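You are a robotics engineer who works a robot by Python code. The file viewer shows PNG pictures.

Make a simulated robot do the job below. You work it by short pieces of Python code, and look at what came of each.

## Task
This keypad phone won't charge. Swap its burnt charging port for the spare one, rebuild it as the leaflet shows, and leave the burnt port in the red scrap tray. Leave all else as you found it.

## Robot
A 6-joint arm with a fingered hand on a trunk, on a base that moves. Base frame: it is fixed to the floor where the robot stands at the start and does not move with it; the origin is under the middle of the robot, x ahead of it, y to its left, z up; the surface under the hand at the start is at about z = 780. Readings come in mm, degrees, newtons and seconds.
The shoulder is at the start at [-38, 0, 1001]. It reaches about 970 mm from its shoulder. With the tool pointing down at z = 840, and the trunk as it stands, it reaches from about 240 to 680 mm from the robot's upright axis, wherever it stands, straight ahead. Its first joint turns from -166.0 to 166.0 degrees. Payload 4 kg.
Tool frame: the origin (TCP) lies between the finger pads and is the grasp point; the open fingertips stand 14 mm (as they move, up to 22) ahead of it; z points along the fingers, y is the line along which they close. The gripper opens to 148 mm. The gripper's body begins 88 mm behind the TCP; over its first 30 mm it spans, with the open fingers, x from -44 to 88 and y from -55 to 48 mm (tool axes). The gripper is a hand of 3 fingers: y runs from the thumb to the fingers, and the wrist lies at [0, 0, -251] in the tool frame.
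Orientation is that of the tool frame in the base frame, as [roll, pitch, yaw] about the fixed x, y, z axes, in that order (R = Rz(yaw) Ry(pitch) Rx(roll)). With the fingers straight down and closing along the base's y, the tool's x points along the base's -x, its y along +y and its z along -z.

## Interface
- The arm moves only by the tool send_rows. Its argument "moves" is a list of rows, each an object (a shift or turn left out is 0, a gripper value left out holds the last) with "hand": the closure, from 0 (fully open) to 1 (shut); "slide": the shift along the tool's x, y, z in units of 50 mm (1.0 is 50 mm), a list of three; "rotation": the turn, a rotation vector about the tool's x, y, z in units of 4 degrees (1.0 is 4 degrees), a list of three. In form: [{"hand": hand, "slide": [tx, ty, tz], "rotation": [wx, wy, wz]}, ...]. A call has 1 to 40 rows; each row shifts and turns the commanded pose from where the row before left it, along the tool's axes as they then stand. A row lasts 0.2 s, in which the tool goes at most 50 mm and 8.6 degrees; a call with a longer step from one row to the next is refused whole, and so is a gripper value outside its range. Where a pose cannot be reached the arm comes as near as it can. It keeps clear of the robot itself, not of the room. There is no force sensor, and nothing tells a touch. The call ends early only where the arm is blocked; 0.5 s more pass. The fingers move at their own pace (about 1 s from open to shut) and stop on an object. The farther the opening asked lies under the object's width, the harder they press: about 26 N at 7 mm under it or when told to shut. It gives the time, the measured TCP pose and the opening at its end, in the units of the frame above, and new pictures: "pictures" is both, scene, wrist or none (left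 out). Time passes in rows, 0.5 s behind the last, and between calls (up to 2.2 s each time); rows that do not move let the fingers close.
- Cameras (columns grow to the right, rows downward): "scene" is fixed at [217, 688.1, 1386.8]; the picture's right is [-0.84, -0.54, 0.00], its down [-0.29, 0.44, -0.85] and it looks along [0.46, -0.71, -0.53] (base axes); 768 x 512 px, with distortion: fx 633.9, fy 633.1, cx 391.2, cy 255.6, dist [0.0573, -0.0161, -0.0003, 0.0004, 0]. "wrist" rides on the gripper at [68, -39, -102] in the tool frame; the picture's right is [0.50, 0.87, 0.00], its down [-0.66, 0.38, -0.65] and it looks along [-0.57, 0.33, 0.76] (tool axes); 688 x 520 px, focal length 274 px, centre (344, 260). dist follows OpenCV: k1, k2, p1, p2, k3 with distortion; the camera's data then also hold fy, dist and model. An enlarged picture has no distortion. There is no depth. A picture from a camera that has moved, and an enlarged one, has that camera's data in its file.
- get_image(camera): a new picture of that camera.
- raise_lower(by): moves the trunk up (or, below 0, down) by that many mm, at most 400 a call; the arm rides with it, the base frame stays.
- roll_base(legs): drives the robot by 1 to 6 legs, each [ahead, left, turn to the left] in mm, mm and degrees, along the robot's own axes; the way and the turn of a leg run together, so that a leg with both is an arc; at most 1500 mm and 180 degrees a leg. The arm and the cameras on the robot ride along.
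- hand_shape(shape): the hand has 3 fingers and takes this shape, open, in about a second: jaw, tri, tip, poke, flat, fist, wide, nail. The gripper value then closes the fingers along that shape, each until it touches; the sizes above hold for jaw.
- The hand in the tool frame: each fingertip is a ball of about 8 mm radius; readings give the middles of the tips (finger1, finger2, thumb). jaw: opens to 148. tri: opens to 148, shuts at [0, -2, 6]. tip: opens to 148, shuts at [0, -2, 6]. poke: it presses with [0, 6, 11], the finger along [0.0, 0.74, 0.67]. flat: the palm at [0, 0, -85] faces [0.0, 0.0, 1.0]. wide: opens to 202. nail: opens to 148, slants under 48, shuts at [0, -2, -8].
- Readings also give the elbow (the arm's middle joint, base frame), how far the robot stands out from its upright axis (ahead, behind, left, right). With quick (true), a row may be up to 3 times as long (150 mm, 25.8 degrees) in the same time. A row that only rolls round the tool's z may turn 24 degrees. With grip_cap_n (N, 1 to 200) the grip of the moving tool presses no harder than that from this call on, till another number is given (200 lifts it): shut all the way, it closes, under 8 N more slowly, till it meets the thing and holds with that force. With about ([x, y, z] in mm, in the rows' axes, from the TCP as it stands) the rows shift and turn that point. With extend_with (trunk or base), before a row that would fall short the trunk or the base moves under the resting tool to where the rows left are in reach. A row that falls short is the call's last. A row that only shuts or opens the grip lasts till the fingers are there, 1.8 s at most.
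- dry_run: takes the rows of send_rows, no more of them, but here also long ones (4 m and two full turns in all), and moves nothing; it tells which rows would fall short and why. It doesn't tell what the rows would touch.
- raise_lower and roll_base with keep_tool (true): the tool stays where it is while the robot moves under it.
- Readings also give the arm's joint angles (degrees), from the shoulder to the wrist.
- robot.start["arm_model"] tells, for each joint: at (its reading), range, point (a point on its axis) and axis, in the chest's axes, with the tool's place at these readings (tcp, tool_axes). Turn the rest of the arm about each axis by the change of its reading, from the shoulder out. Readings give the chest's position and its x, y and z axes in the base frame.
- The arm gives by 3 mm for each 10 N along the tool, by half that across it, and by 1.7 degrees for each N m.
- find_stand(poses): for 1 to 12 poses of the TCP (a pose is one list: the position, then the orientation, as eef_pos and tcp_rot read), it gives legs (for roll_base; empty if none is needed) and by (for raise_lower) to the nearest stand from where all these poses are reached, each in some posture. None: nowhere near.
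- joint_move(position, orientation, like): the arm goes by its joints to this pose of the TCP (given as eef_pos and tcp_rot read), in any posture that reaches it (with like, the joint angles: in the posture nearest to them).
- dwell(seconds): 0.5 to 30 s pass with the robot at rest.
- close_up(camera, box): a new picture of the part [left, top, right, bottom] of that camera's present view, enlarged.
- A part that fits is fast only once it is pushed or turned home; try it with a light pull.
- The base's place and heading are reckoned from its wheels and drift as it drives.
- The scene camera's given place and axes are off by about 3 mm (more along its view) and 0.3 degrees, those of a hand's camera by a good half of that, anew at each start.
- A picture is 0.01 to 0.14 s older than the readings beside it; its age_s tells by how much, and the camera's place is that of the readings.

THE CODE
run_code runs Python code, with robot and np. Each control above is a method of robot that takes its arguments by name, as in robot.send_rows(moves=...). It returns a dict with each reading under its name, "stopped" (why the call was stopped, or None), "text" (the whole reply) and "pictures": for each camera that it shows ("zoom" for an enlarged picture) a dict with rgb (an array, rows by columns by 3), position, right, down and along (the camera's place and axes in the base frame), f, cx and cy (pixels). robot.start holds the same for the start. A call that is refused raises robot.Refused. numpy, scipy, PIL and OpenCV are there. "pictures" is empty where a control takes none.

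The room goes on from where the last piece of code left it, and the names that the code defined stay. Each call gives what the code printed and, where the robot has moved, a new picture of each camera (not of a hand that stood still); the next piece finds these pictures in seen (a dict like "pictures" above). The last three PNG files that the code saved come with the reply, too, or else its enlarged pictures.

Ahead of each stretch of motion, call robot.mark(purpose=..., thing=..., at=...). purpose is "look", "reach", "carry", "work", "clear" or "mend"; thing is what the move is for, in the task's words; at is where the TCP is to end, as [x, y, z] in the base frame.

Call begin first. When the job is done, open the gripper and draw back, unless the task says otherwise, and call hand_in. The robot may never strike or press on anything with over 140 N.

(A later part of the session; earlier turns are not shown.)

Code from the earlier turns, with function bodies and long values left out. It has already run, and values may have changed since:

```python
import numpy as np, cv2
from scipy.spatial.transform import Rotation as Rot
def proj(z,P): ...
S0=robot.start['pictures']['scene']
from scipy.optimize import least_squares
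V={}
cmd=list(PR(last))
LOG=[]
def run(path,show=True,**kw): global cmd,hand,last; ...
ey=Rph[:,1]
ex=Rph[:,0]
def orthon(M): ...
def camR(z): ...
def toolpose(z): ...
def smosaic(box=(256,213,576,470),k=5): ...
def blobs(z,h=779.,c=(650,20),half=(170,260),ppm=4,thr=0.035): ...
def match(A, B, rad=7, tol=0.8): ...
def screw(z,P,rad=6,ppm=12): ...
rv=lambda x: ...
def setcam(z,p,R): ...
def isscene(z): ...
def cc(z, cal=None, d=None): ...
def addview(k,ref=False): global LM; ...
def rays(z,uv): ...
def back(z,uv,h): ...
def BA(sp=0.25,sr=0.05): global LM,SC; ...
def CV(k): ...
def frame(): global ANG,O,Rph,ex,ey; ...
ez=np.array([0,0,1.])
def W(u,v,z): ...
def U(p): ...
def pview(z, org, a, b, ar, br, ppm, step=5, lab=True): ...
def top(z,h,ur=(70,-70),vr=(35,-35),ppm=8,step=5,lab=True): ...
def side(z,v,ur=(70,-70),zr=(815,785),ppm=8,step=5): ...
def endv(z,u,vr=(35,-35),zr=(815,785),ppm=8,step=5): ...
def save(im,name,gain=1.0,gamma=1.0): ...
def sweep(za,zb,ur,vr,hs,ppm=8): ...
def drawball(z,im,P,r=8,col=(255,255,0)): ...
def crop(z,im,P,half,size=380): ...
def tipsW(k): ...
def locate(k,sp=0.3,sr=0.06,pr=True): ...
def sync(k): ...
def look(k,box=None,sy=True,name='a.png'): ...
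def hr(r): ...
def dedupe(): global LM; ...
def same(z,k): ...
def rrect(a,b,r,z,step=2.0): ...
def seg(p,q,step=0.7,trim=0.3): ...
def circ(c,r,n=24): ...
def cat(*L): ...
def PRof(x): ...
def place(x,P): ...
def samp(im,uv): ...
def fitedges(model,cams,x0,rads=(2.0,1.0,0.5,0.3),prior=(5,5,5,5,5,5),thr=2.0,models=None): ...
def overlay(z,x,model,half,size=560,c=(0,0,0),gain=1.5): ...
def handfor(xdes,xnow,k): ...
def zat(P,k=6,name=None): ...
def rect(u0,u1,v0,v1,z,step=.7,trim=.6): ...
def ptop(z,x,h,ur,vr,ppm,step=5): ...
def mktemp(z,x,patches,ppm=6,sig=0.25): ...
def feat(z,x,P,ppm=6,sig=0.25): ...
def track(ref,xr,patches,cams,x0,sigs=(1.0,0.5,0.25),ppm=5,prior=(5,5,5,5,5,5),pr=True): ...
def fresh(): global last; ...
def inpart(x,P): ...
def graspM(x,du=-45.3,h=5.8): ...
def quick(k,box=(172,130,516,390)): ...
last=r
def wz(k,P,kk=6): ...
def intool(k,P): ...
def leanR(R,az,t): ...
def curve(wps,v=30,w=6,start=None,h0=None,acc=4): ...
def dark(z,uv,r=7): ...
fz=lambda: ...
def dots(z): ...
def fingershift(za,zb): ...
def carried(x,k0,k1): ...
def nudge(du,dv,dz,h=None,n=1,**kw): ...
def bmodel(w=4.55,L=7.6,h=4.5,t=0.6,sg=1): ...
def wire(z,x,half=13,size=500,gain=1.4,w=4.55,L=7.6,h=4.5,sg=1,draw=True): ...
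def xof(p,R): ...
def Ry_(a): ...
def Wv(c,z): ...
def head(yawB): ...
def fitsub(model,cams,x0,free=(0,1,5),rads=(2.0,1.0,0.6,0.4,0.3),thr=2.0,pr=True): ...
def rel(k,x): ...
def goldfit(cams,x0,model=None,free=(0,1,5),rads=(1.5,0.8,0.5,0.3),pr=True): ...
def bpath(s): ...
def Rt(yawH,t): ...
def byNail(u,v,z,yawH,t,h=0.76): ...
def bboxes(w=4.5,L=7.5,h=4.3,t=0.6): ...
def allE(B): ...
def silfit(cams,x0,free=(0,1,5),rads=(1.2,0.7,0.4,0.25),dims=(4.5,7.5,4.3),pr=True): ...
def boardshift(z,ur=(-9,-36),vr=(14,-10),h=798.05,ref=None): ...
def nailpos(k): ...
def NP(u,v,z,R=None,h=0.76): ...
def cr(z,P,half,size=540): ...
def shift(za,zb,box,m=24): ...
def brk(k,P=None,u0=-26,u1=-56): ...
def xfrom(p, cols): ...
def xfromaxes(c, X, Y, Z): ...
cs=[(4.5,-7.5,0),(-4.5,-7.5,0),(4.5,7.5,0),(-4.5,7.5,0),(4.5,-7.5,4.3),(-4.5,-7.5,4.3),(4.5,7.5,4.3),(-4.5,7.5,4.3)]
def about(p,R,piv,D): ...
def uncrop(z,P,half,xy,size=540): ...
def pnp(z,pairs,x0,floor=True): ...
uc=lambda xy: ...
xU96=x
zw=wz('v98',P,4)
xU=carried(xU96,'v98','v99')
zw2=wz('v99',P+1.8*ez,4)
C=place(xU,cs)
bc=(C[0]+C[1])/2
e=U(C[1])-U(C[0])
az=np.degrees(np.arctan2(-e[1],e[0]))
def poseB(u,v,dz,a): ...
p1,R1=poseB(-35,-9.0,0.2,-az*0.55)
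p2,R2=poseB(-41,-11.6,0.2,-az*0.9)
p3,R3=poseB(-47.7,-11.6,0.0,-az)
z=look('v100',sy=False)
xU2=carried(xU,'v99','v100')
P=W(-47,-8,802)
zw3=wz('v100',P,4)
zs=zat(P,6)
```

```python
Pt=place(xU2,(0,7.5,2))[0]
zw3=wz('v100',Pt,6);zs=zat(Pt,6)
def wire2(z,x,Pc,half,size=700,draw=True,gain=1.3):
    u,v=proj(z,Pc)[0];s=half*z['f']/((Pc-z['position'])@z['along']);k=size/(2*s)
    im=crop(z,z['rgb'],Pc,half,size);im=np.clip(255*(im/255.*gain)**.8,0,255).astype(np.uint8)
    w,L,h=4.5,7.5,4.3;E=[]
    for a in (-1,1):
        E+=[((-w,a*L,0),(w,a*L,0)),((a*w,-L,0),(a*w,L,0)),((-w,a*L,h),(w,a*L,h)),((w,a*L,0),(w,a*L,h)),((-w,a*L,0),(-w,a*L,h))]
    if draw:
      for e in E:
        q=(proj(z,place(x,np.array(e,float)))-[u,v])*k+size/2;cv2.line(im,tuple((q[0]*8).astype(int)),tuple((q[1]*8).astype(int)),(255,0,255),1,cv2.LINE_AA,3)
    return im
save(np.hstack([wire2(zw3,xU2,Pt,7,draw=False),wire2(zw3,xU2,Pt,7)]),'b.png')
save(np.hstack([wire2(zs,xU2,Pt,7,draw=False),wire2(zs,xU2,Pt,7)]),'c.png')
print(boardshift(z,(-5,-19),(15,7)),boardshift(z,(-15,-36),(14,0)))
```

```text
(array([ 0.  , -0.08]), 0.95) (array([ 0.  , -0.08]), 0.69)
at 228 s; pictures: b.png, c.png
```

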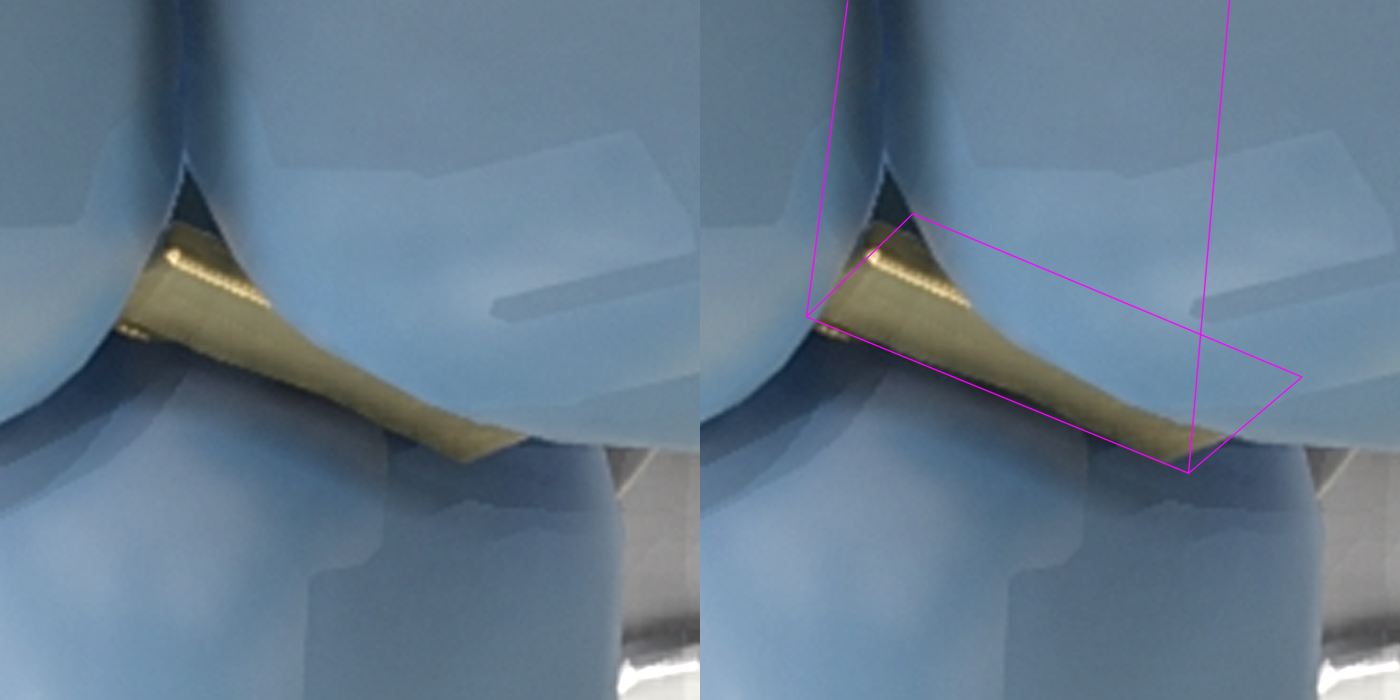

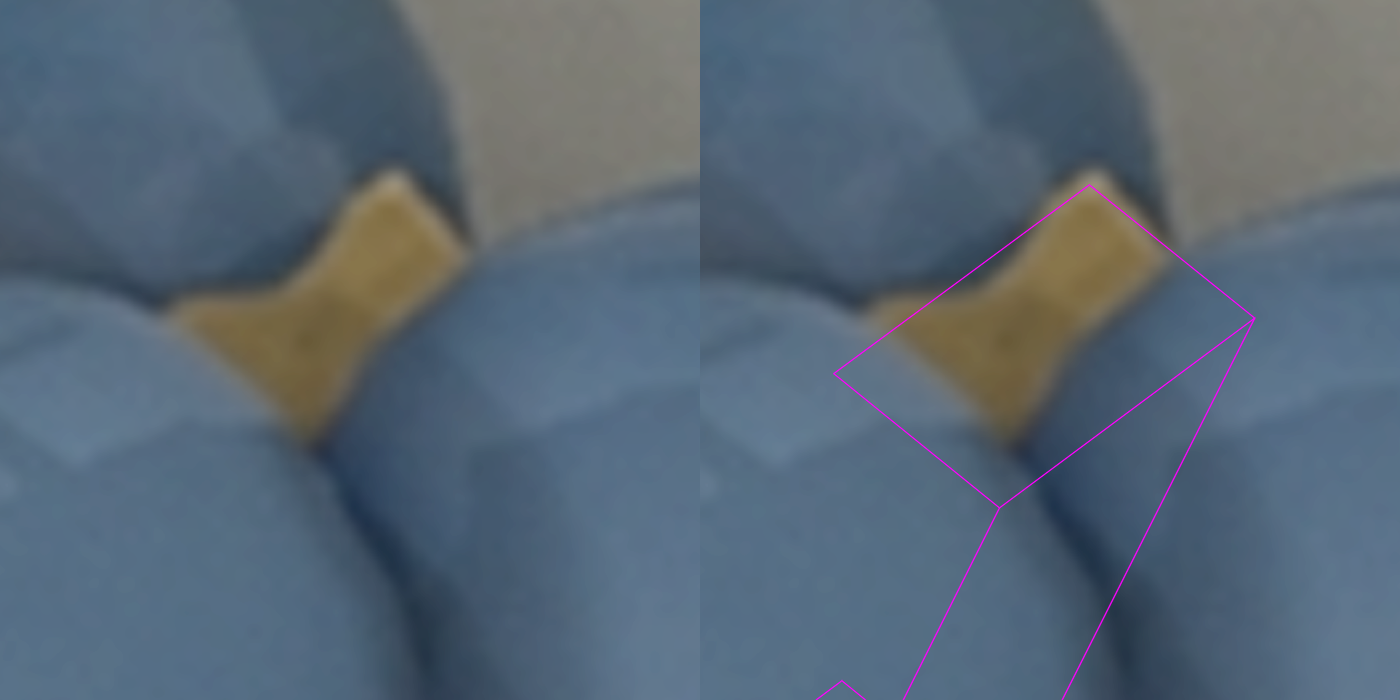

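```python
C=U(place(xU2,cs));print(C[0],C[1])  # +4.5 is the -u side
uw=lambda xy:np.array(uncrop(zw3,Pt,7,xy,700));us=lambda xy:np.array(uncrop(zs,Pt,7,xy,700))
def sc_(z): return z['f']/((Pt-z['position'])@z['along'])
def ld(z,x,a,b,q):
    A,B=proj(z,place(x,np.array([a,b],float)));d=(B-A)/np.linalg.norm(B-A);return (d[0]*(q-A)[1]-d[1]*(q-A)[0])/sc_(z)
def f(y,pr=False):
    x=y[:6];res=[]
    res+=list((proj(zw3,place(x,(-4.38,7.42,4.22)))[0]-uw((172,253)))/sc_(zw3)/0.05)
    res+=list((proj(zw3,place(x,(-4.38,7.42,0.52)))[0]-uw((121,328)))/sc_(zw3)/0.1)
    res+=[ld(zw3,x,(-4.5,7.42,4.22),(4.5,7.42,4.22),uw((266,303)))/0.04]
    o=y[6:]*sc_(zs)
    res+=list((proj(zs,place(x,(4.5,7.5,4.3)))[0]+o-us((395,168)))/sc_(zs)/0.15)
    res+=[ld(zs,x,(4.5,7.5,4.3),(4.5,7.5,0),us((472,250))-o)/0.12,ld(zs,x,(4.5,7.5,4.3),(-4.5,7.5,4.3),us((178,302))-o)/0.15]
    res+=list(y[6:]/0.25)
    res+=list((x[3:]-xU2[3:])/25)
    return np.array(res)
s=least_squares(f,np.r_[xU2,0,0]);print(s.fun.round(1));xU3=s.x[:6];print(U(place(xU3,cs)).round(2))
cov=np.linalg.inv(s.jac.T@s.jac);smp=np.random.multivariate_normal(s.x,cov,300);print(np.std([U(place(a[:6],cs)) for a in smp],axis=0).round(2))
save(np.hstack([wire2(zw3,xU3,Pt,7),wire2(zs,xU3,Pt,7)]),'b.png')
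print([U(t) for t in tipsW('v100')])
```

```text
[-51.54 -12.   799.69] [-42.54 -12.   800.05]
[ 1.3  2.  -4.5 -1.7  1.3 -1.8 -2.1  1.   3.  -1.7  1.3 -0.3  0.5 -0.5]
[[-52.33  -9.51 801.79]
 [-43.34  -9.65 801.33]
 [-51.75 -16.35 815.13]
 [-42.77 -16.48 814.68]
 [-52.17  -5.69 803.74]
 [-43.19  -5.82 803.29]
 [-51.6  -12.52 817.09]
 [-42.61 -12.65 816.63]]
[[0.48 0.53 0.31]
 [0.49 0.47 0.26]
 [0.15 0.22 0.35]
 [0.15 0.18 0.29]
 [0.45 0.47 0.35]
 [0.46 0.42 0.32]
 [0.11 0.21 0.3 ]
 [0.11 0.19 0.26]]
[array([-47.86,  -6.54, 815.65]), array([-47.66, -21.93, 814.16]), array([-34.95, -15.03, 816.14])]
at 228 s; pictures: b.png
```

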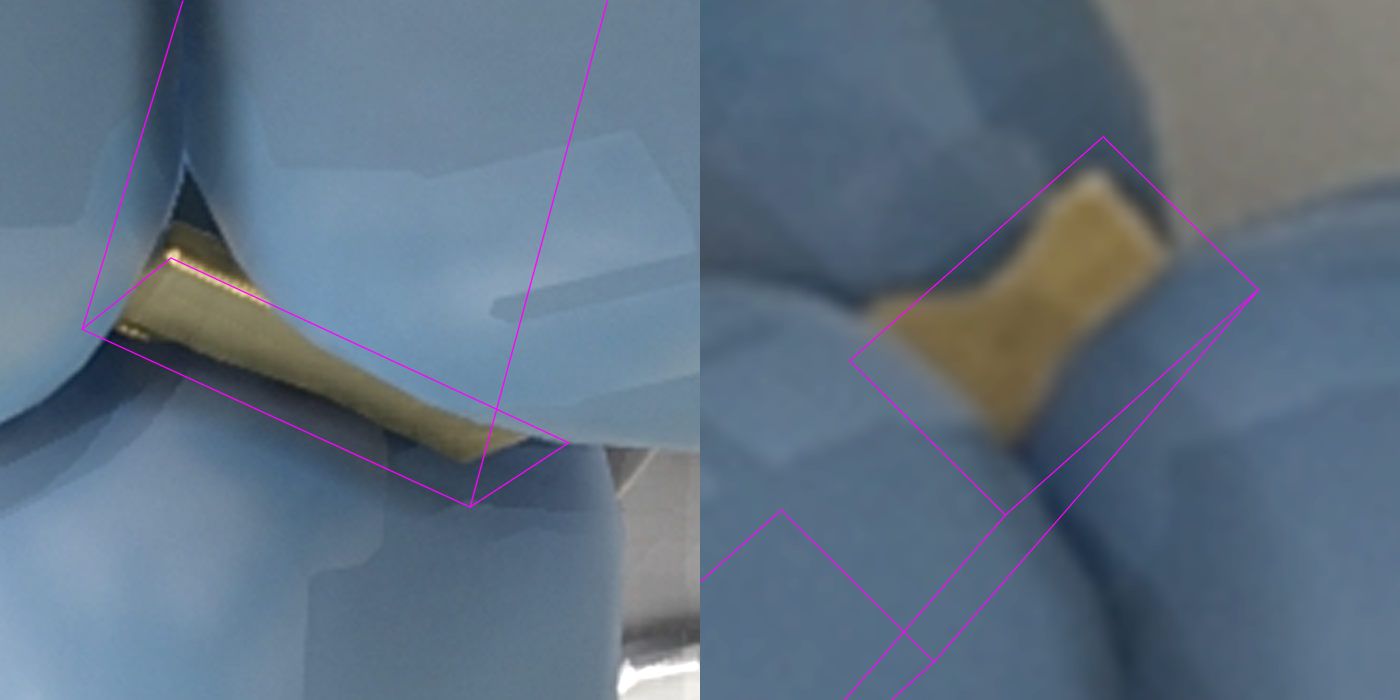

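```python
ims=[]
for k,x in (('v96',xU96),('v98',xU96),('v99',xU),('v100',xU2)):
    zz=CV(k);Pc=place(x,(0,7.5,2))[0]
    ims.append(wire2(zz,x,Pc,7,size=600,draw=False,gain=1.8))
save(np.vstack([np.hstack(ims[:2]),np.hstack(ims[2:])]),'b.png')
Pc=place(xU2,(-3,7.5,2))[0]
save(wire2(zw3,xU2,Pc,3.5,size=900,draw=False,gain=1.6),'c.png')
print([k for k in V.keys()][-12:])
```

```text
['v89', 'v90', 'v91', 'v92', 'v93', 'v94', 'v95', 'v96', 'v97', 'v98', 'v99', 'v100']
at 228 s; pictures: b.png, c.png
```

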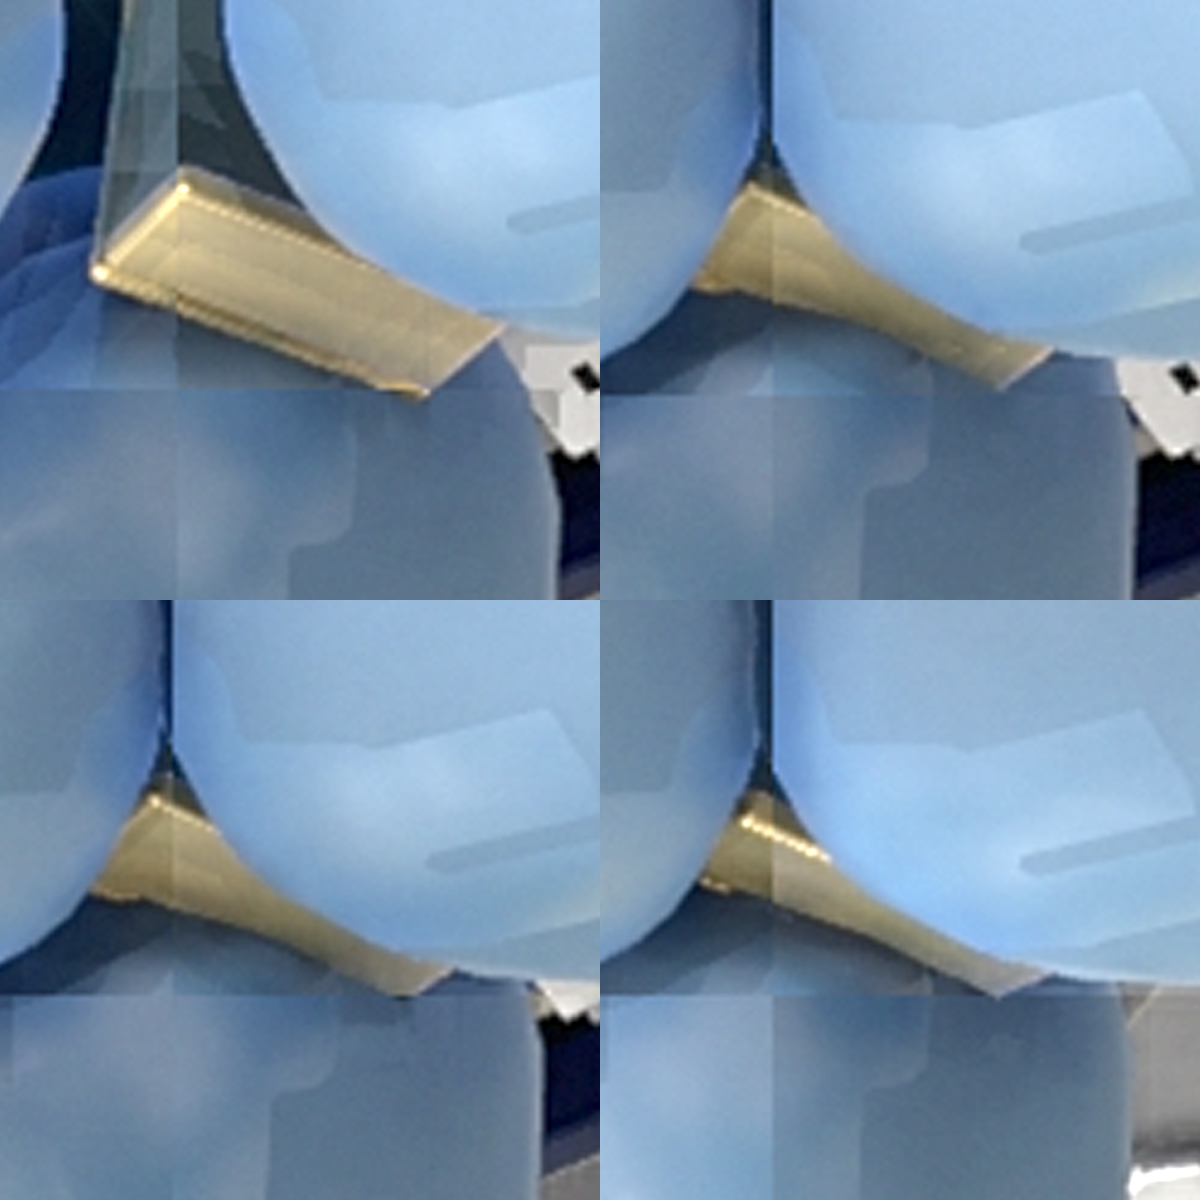

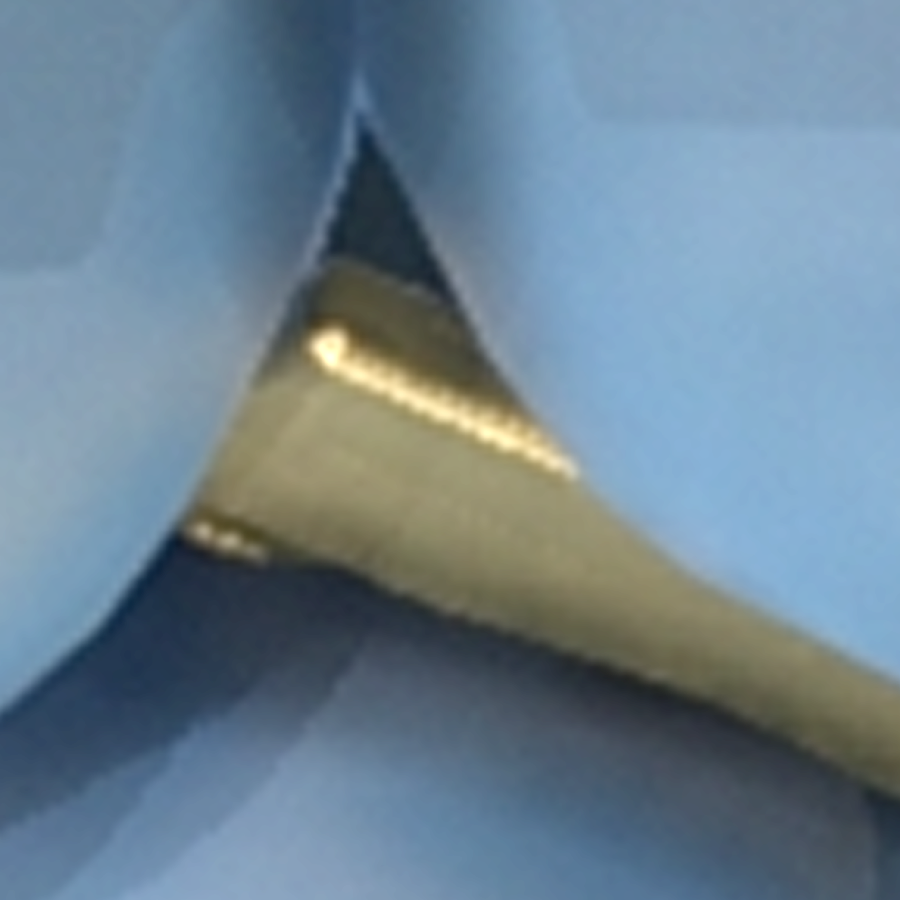

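```python
z96=CV('v96');P96=place(xU96,(0,7.5,2))[0]
u9=lambda xy:np.array(uncrop(z96,P96,7,xy,600))
s9=z96['f']/((P96-z96['position'])@z96['along'])
def onleg(z,x,q,y=7.45):
    # ray through pixel q meets the leg's outer face
    from scipy.optimize import least_squares as L
    return L(lambda a:proj(z,place(x,(a[0],y,a[1])))[0]-q,[0,2]).x
for q in [(184,188),(330,250),(98,272),(420,392),(428,397),(503,333)]: print(q,onleg(z96,xU96,u9(q)).round(2))
Pc=place(xU2,(-3,7.5,2))[0];uc=lambda xy:np.array(uncrop(zw3,Pc,3.5,xy,900))
tipc=onleg(z96,xU96,u9((184,188)));tip2=onleg(z96,xU96,u9((330,250)));j1=onleg(z96,xU96,u9((98,272)));j2=onleg(z96,xU96,u9((420,392)));e1=onleg(z96,xU96,u9((428,397)));e2=onleg(z96,xU96,u9((503,333)))
L3=lambda a:(a[0],7.45,a[1])
def f(y):
    x=y[:6];res=[]
    res+=list((proj(zw3,place(x,L3(tipc)))[0]-uc((325,347)))/sc_(zw3)/0.04)
    res+=[ld(zw3,x,L3(tipc),L3(tip2),uc((560,462)))/0.06]
    res+=[ld(zw3,x,L3(j1),L3(j2),uc((225,540)))/0.05]
    res+=[ld(zw3,x,L3(e1),L3(e2),uw((466,462)))/0.06,ld(zw3,x,L3(e1),L3(e2),uw((526,439)))/0.06]
    o=y[6:]*sc_(zs)
    res+=[ld(zs,x,(4.5,7.5,4.3),(4.5,7.5,0),us((470,248))-o)/0.12,ld(zs,x,(4.5,7.5,4.3),(4.5,7.5,0),us((400,172))-o)/0.12,ld(zs,x,(4.5,7.5,4.3),(-4.5,7.5,4.3),us((178,302))-o)/0.3,ld(zs,x,(4.5,7.5,4.3),(-4.5,7.5,4.3),us((385,172))-o)/0.3]
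    res+=list(y[6:]/0.25)
    res+=list((x[3:]-xU2[3:])/25)
    return np.array(res)
s=least_squares(f,np.r_[xU3,0,0]);print(s.fun.round(1));xU3=s.x[:6];C=U(place(xU3,cs));print(C.round(2));print('lean',np.degrees(np.arctan2(C[0,1]-C[2,1],C[2,2]-C[0,2])))
cov=np.linalg.inv(s.jac.T@s.jac);smp=np.random.multivariate_normal(s.x,cov,300);print(np.std([U(place(a[:6],cs)) for a in smp],axis=0).round(2))
save(np.hstack([wire2(zw3,xU3,Pt,7),wire2(zs,xU3,Pt,7)]),'b.png')
```

```text
(184, 188) [-4.34  4.11]
(330, 250) [-0.43  4.07]
(98, 272) [-4.32  0.01]
(420, 392) [4.27 0.43]
(428, 397) [4.53 0.37]
(503, 333) [4.53 3.71]
[-0.1  0.1  0.3 -0.1 -0.1  0.1 -0.6  0.7  0.  -0.  -0.2  0.1  0.1  0.7 -0.6]
[[-50.79  -8.79 801.64]
 [-41.82  -8.27 802.06]
 [-50.96 -16.41 814.55]
 [-41.99 -15.9  814.98]
 [-51.11  -5.09 803.81]
 [-42.13  -4.58 804.24]
 [-51.28 -12.72 816.73]
 [-42.3  -12.2  817.15]]
lean 30.54834930351202
[[0.24 0.36 0.33]
 [0.23 0.34 0.35]
 [0.24 0.28 0.31]
 [0.22 0.25 0.35]
 [0.21 0.34 0.35]
 [0.21 0.31 0.37]
 [0.15 0.28 0.31]
 [0.14 0.25 0.34]]
at 228 s; pictures: b.png
```

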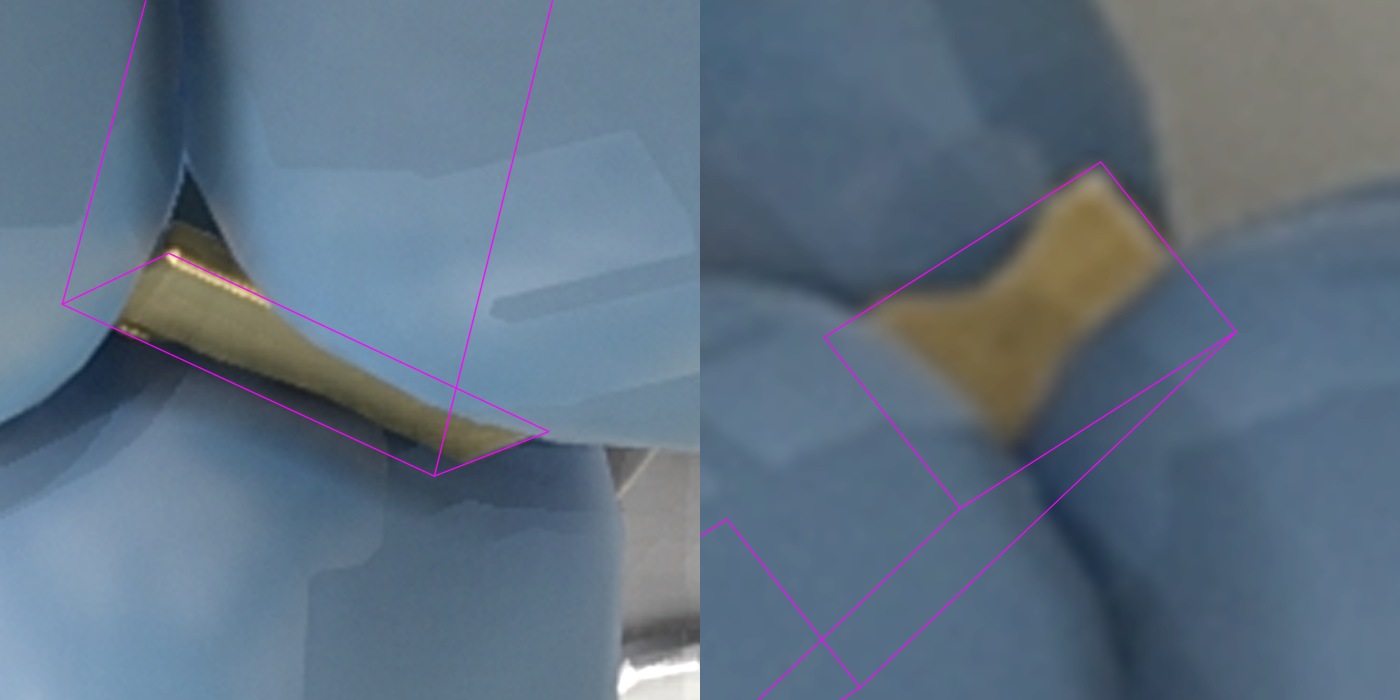

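```python
seen_=set()
for p,R,h,r in LOG:
    if r.get('shape')=='nail' and 0.8<h<0.98 and round(h,2) not in seen_:
        seen_.add(round(h,2));print(round(h,3),r['grip_width'],r['fingertips'])
sync('v100')
C=place(xU3,cs);bc=(C[0]+C[1])/2
e=U(C[1])-U(C[0]);az=np.degrees(np.arctan2(-e[1],e[0]));print('az',az,'roll',np.degrees(np.arctan2(e[2],9)))
sgn=np.sign((rv(15*ex)@ez)@ey);D=rv(sgn*15*ex)@rv([0,0,-az])
p,R=about(cmd[0],cmd[1],bc,D);pA=p+W(-47.7,-11.6,799.3)-bc;RA=R
print(U(pA),[U(pA+RA@np.array(t)).round(1) for t in last['fingertips']])
pm,Rm=about(cmd[0],cmd[1],bc,rv(0.5*np.degrees(Rot.from_matrix(D).as_rotvec())));pm=pm+W(-47,-10.8,801.2)-bc
robot.mark(purpose='carry',thing='bracket',at=list(pA))
run(curve([(pm,Rm,1.0),(pA,RA,1.0)],v=1.0,w=2.5,acc=2))
z=look('v101',sy=False)
xU4=carried(xU3,'v100','v101');print(U(place(xU4,cs)).round(2))
Pt=place(xU4,(0,7.5,2))[0]
zw4=wz('v101',Pt,6);zs=zat(Pt,6)
save(np.hstack([wire2(zw4,xU4,Pt,7),wire2(zs,xU4,Pt,7)]),'b.png')
save(np.hstack([wire2(zs,xU4,Pt,25,draw=False),wire2(zs,xU4,Pt,25)]),'c.png')
```

```text
0.825 26.1 [[19.0, 11.0, -7.9], [-18.1, 10.9, -8.2], [-0.2, -21.4, -7.8]]
0.83 25.1 [[17.9, 11.0, -7.7], [-18.7, 9.5, -7.6], [-0.5, -20.1, -9.0]]
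0.92 11.7 [[11.4, 6.3, -8.8], [-11.5, 6.5, -9.3], [0.4, -14.3, -9.3]]
0.9 15.9 [[13.3, 7.2, -8.7], [-12.1, 7.1, -8.5], [0.4, -16.5, -7.9]]
0.88 17.8 [[15.5, 7.6, -8.1], [-14.8, 8.1, -8.1], [0.3, -18.1, -7.4]]
0.86 19.3 [[14.6, 8.7, -8.4], [-14.9, 9.4, -8.3], [-0.5, -17.6, -7.7]]
0.85 21.4 [[16.0, 8.5, -7.0], [-16.6, 8.6, -7.8], [0.1, -18.4, -7.3]]
0.91 13.1 [[13.2, 6.9, -8.0], [-11.8, 6.3, -8.5], [-0.3, -14.9, -7.9]]
0.94 8.4 [[9.9, 6.7, -8.0], [-9.0, 6.8, -8.3], [0.0, -12.6, -8.3]]
0.957 6.5 [[9.7, 5.0, -8.0], [-10.6, 4.4, -7.8], [-0.4, -11.1, -7.8]]
az -3.28538510496797 roll 2.6939821014174483
[-45.74 -16.19 806.47] [array([-49.1,  -6. , 812.1]), array([-49.8, -21.3, 814.6]), array([-36.7, -14.8, 815. ])]
t 229.7 stop None cmd [488.9  -14.51 806.47] meas-cmd [ 0.8   0.91 -0.17] rot [-0.19  0.15  0.17] hand 1.0 w 1.7 [[8.2, 3.9, -8.0], [-8.2, 4.5, -7.6], [-0.3, -9.0, -8.6]] chest [142.2, 120.5, 1007.6]
v101 blobs 18 matched 12 screws [1, 3]
v101 d [-0.81 -0.25 -0.75  0.03  0.06  0.03] rms 0.77 TCP uvz [-45.97 -16.   806.14] rot vs phone (tool axes) [ 11.55 -11.55  86.  ]
   true-cmd uvz [-0.22  0.19 -0.32] [-0.2  -0.16 -0.17]
[[-52.42 -11.46 798.78]
 [-43.43 -11.39 799.16]
 [-53.   -15.42 813.23]
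 [-44.01 -15.35 813.62]
 [-52.5   -7.31 799.91]
 [-43.51  -7.24 800.3 ]
 [-53.09 -11.27 814.37]
 [-44.1  -11.2  814.75]]
at 230 s; pictures: scene, wrist, a.png, b.png, c.png
```

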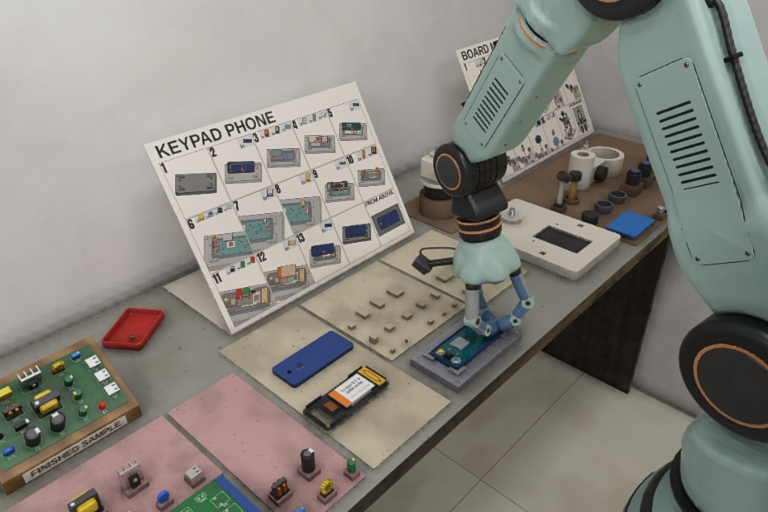

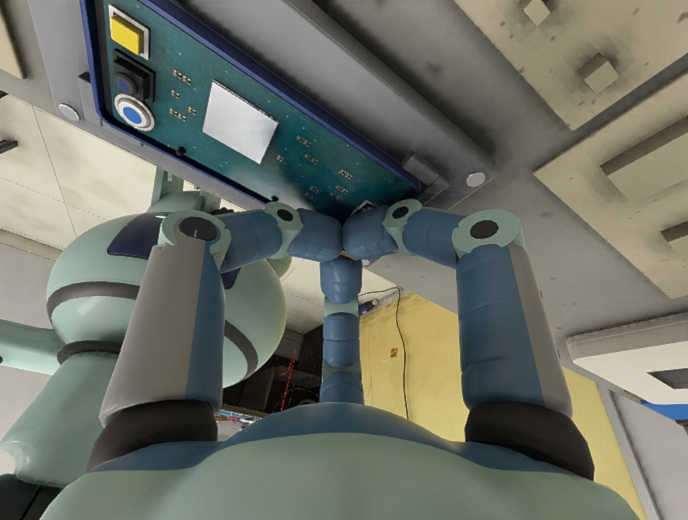

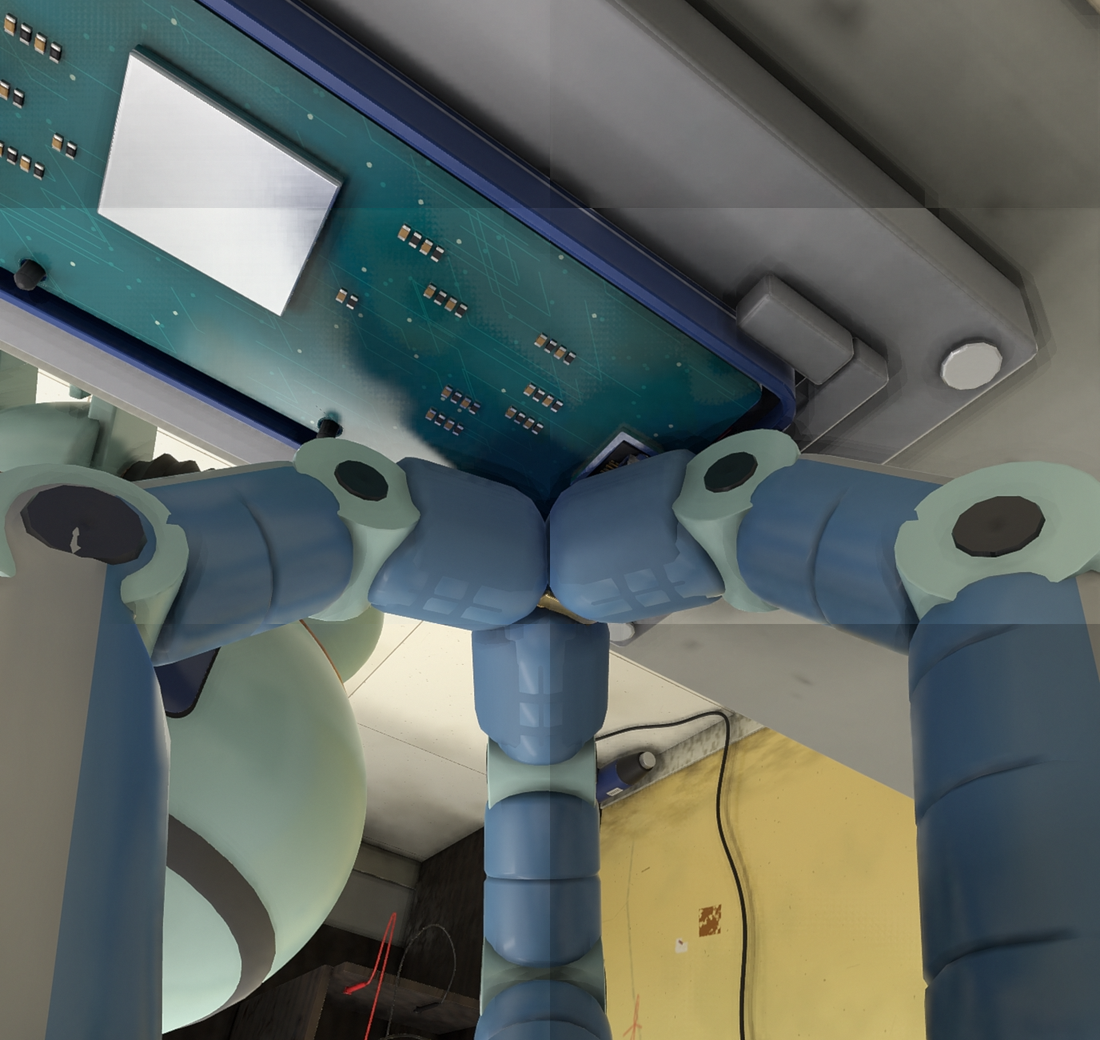

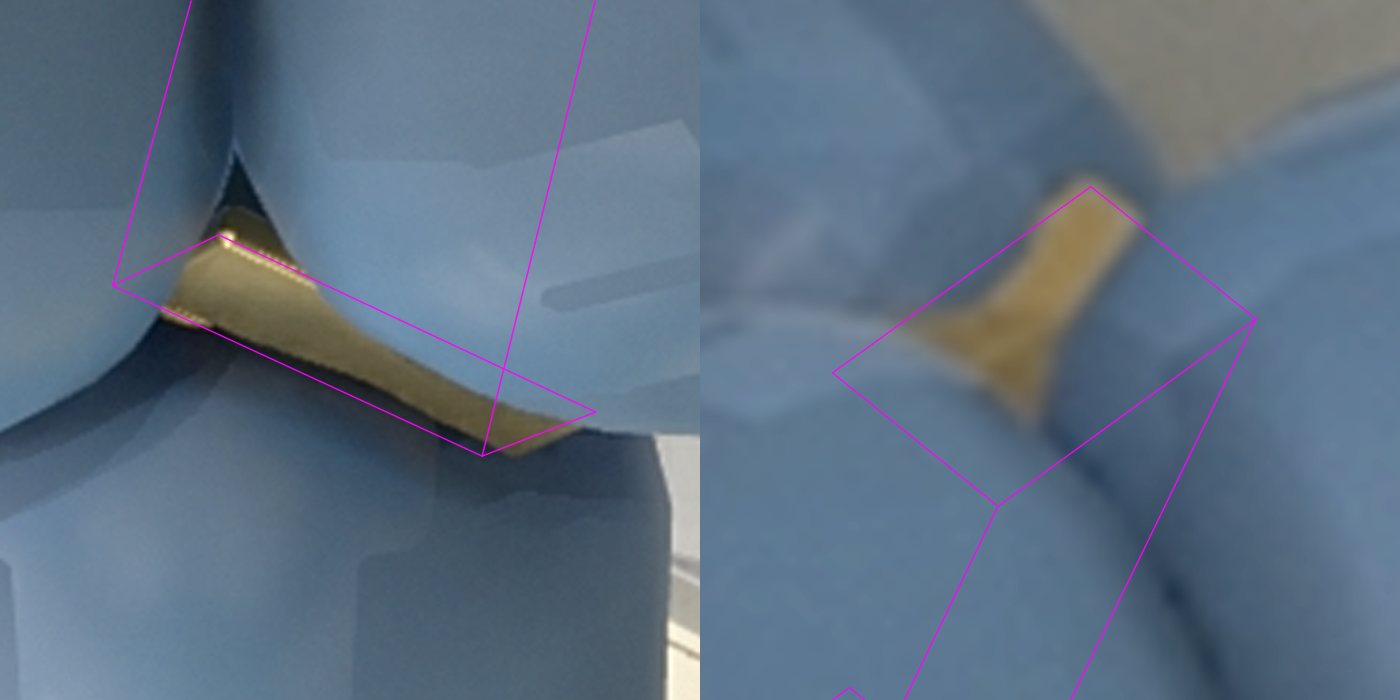

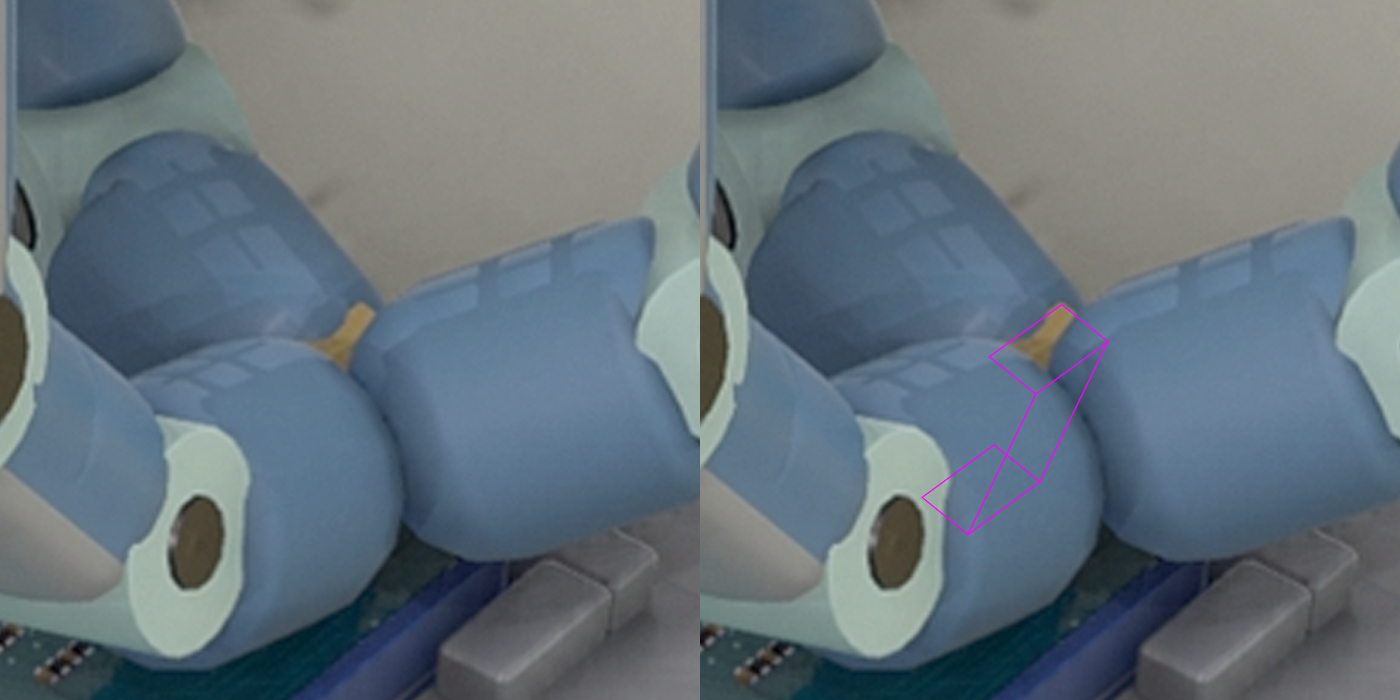

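```python
sync('v101')
nudge(0.2,0.15,-1.15,n=3)
z=quick('v102');xU5=carried(xU4,'v101','v102');print(U(place(xU5,cs)).round(2)[:2], U(z['tp'])-U(cmd[0]))
```

```text
t 230.7 stop None cmd [489.22 -14.58 804.99] meas-cmd [0.38 0.88 0.91] rot [-0.06 -0.02 -0.05] hand 1.0 w 1.3 [[8.2, 3.9, -8.0], [-8.2, 4.5, -7.6], [-0.3, -9.0, -8.6]] chest [142.1, 120.5, 1007.6]
v102 blobs 0 matched 0 screws [3]
v102 d [-0.57  0.32  0.07  0.    0.   -0.  ] rms 0.23 TCP uvz [-45.45 -15.72 806.45] rot vs phone (tool axes) [ 11.47 -11.51  86.05]
[[-51.91 -11.18 799.09]
 [-42.92 -11.1  799.47]] [0.32 0.13 1.45]
at 231 s; pictures: scene, wrist, 1882_zoom.png
```

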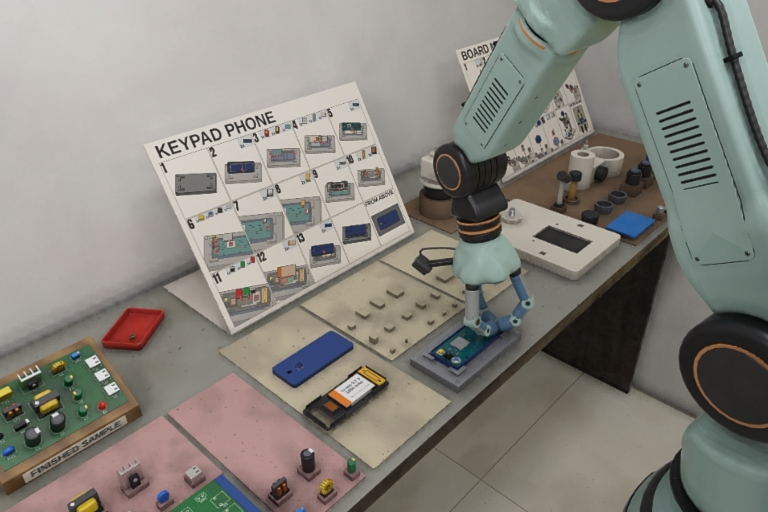

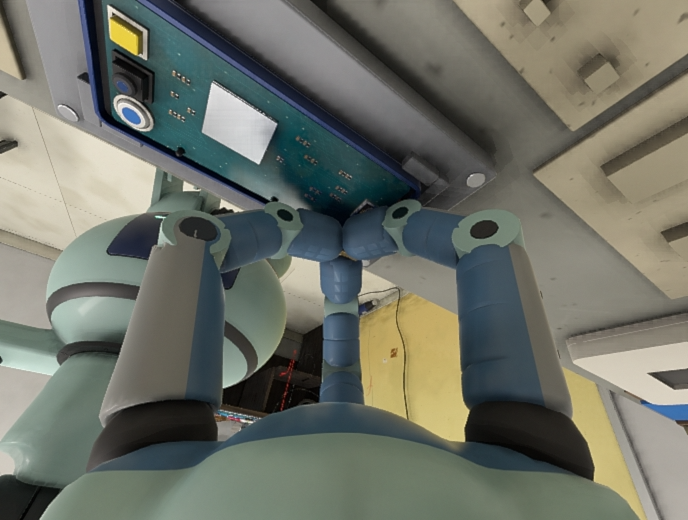

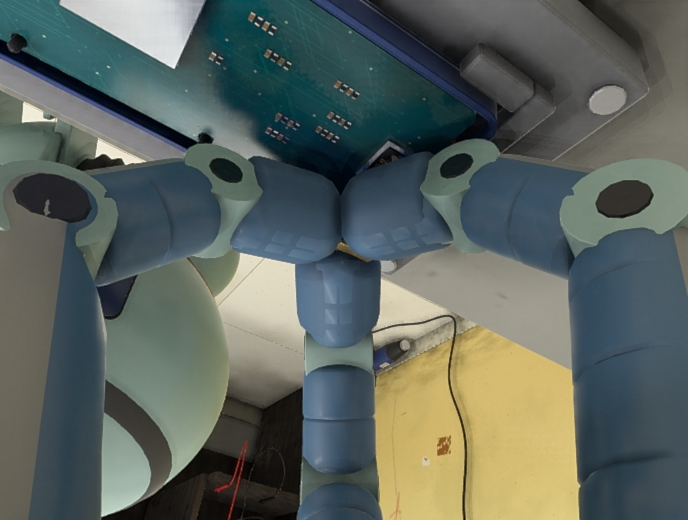

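```python
z=look('v103',sy=False,name=None)
xU5=carried(xU4,'v101','v103');print(U(place(xU5,cs)).round(2)[:2])
for k in ('v100','v101','v103'):
    zz=CV(k);print(k,boardshift(zz,(-5,-19),(15,7)),boardshift(zz,(-15,-36),(14,0)))
zs5=zat(Pt,6)
print(zs['rgb'].shape, zs5['rgb'].shape)
Pt5=place(xU5,(0,7.5,2))[0]
zw5=wz('v103',Pt5,6)
save(np.hstack([wire2(zw5,xU5,Pt5,7),wire2(zs5,xU5,Pt5,7)]),'b.png')
print(shift(zs,zs5,(330,200,440,300)))
print(zs['f']/((Pt-zs['position'])@zs['along']))
```

```text
v103 blobs 17 matched 13 screws [1, 3]
v103 d [-0.89 -0.2  -0.68  0.03  0.07  0.03] rms 0.73 TCP uvz [-46.01 -15.95 805.69] rot vs phone (tool axes) [ 11.53 -11.55  86.01]
   true-cmd uvz [-0.24 -0.1   0.7 ] [-0.01  0.01  0.  ]
[[-52.47 -11.41 798.33]
 [-43.47 -11.33 798.71]]
v100 (array([ 0.  , -0.08]), 0.95) (array([ 0.  , -0.08]), 0.69)
v101 (array([ 0.  , -0.08]), 0.94) (array([ 0.  , -0.08]), 0.67)
v103 (array([ 0.  , -0.08]), 0.94) (array([0., 0.]), 0.67)
(512, 768, 3) (512, 768, 3)
(0.0, 1.25, 0.99)
4.09327668178114
at 231 s; pictures: b.png
```

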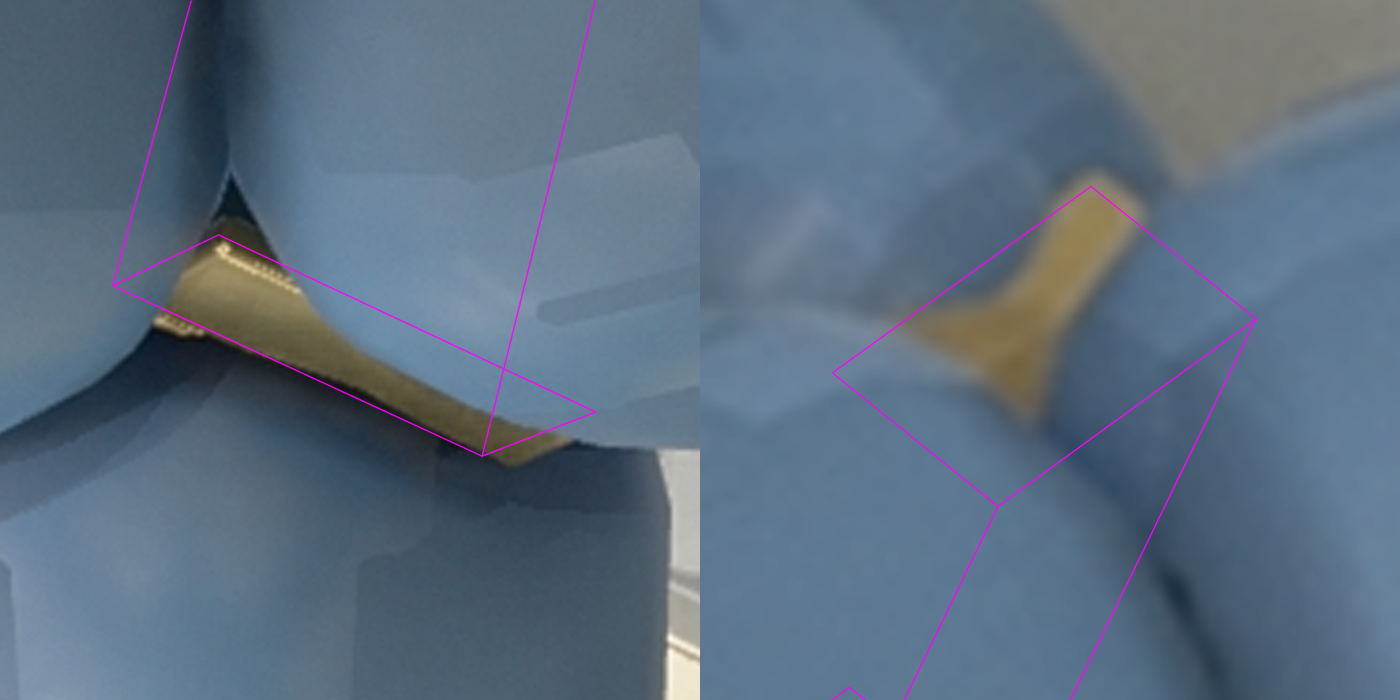

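```python
def f2t(r): return np.array([-0.866*r,0.5*r-0.1,-8.3])
sync_off=U(z['tp'])-U(cmd[0]);print(sync_off)
pT=cmd[0]+0.7*ez;RT=cmd[1].copy()
c0=pT+RT@f2t(9.0);print('f2',U(c0))
def untilt(a): return rv(-sgn*a*ex)@RT
R1=untilt(2);c1=c0+(-1.3)*ey+0.0*ez
p1=c1-R1@f2t(10.6)
print(U(pT),U(p1))
robot.mark(purpose='work',thing='bracket',at=list(p1))
run([(pT,RT,1.0),(p1,R1,0.965),(p1,R1,0.965)])
z=look('v104',sy=False,name=None)
zw6=wz('v104',Pt5,6);zs6=zat(Pt5,6)
print([U(t) for t in tipsW('v104')])
save(np.hstack([wire2(zw6,xU5,Pt5-3*ez,11),wire2(zs6,xU5,Pt5-3*ez,11)]),'b.png')
```

```text
[-0.24 -0.1   0.7 ]
f2 [-50.56 -20.98 815.68]
[-45.77 -15.85 805.69] [-44.89 -15.5  805.58]
t 231.6 stop None cmd [489.71 -13.77 805.58] meas-cmd [ 2.49 -0.53 -0.28] rot [-0.23 -0.   -0.09] hand 0.965 w 4.6 [[9.4, 4.4, -8.3], [-9.8, 5.0, -8.4], [-0.1, -9.7, -7.4]] chest [142.3, 120.4, 1007.6]
v104 blobs 20 matched 14 screws [1, 3]
v104 d [-0.14 -0.31 -1.9   0.11 -0.05  0.09] rms 0.65 TCP uvz [-45.39 -14.66 805.83] rot vs phone (tool axes) [  9.75 -10.03  86.17]
   true-cmd uvz [-0.51  0.84  0.25] [-0.12  0.12  0.03]
[array([-49.15,  -3.42, 811.84]), array([-50.88, -22.06, 816.16]), array([-35.65, -13.71, 813.1 ])]
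at 232 s; pictures: scene, wrist, b.png
```

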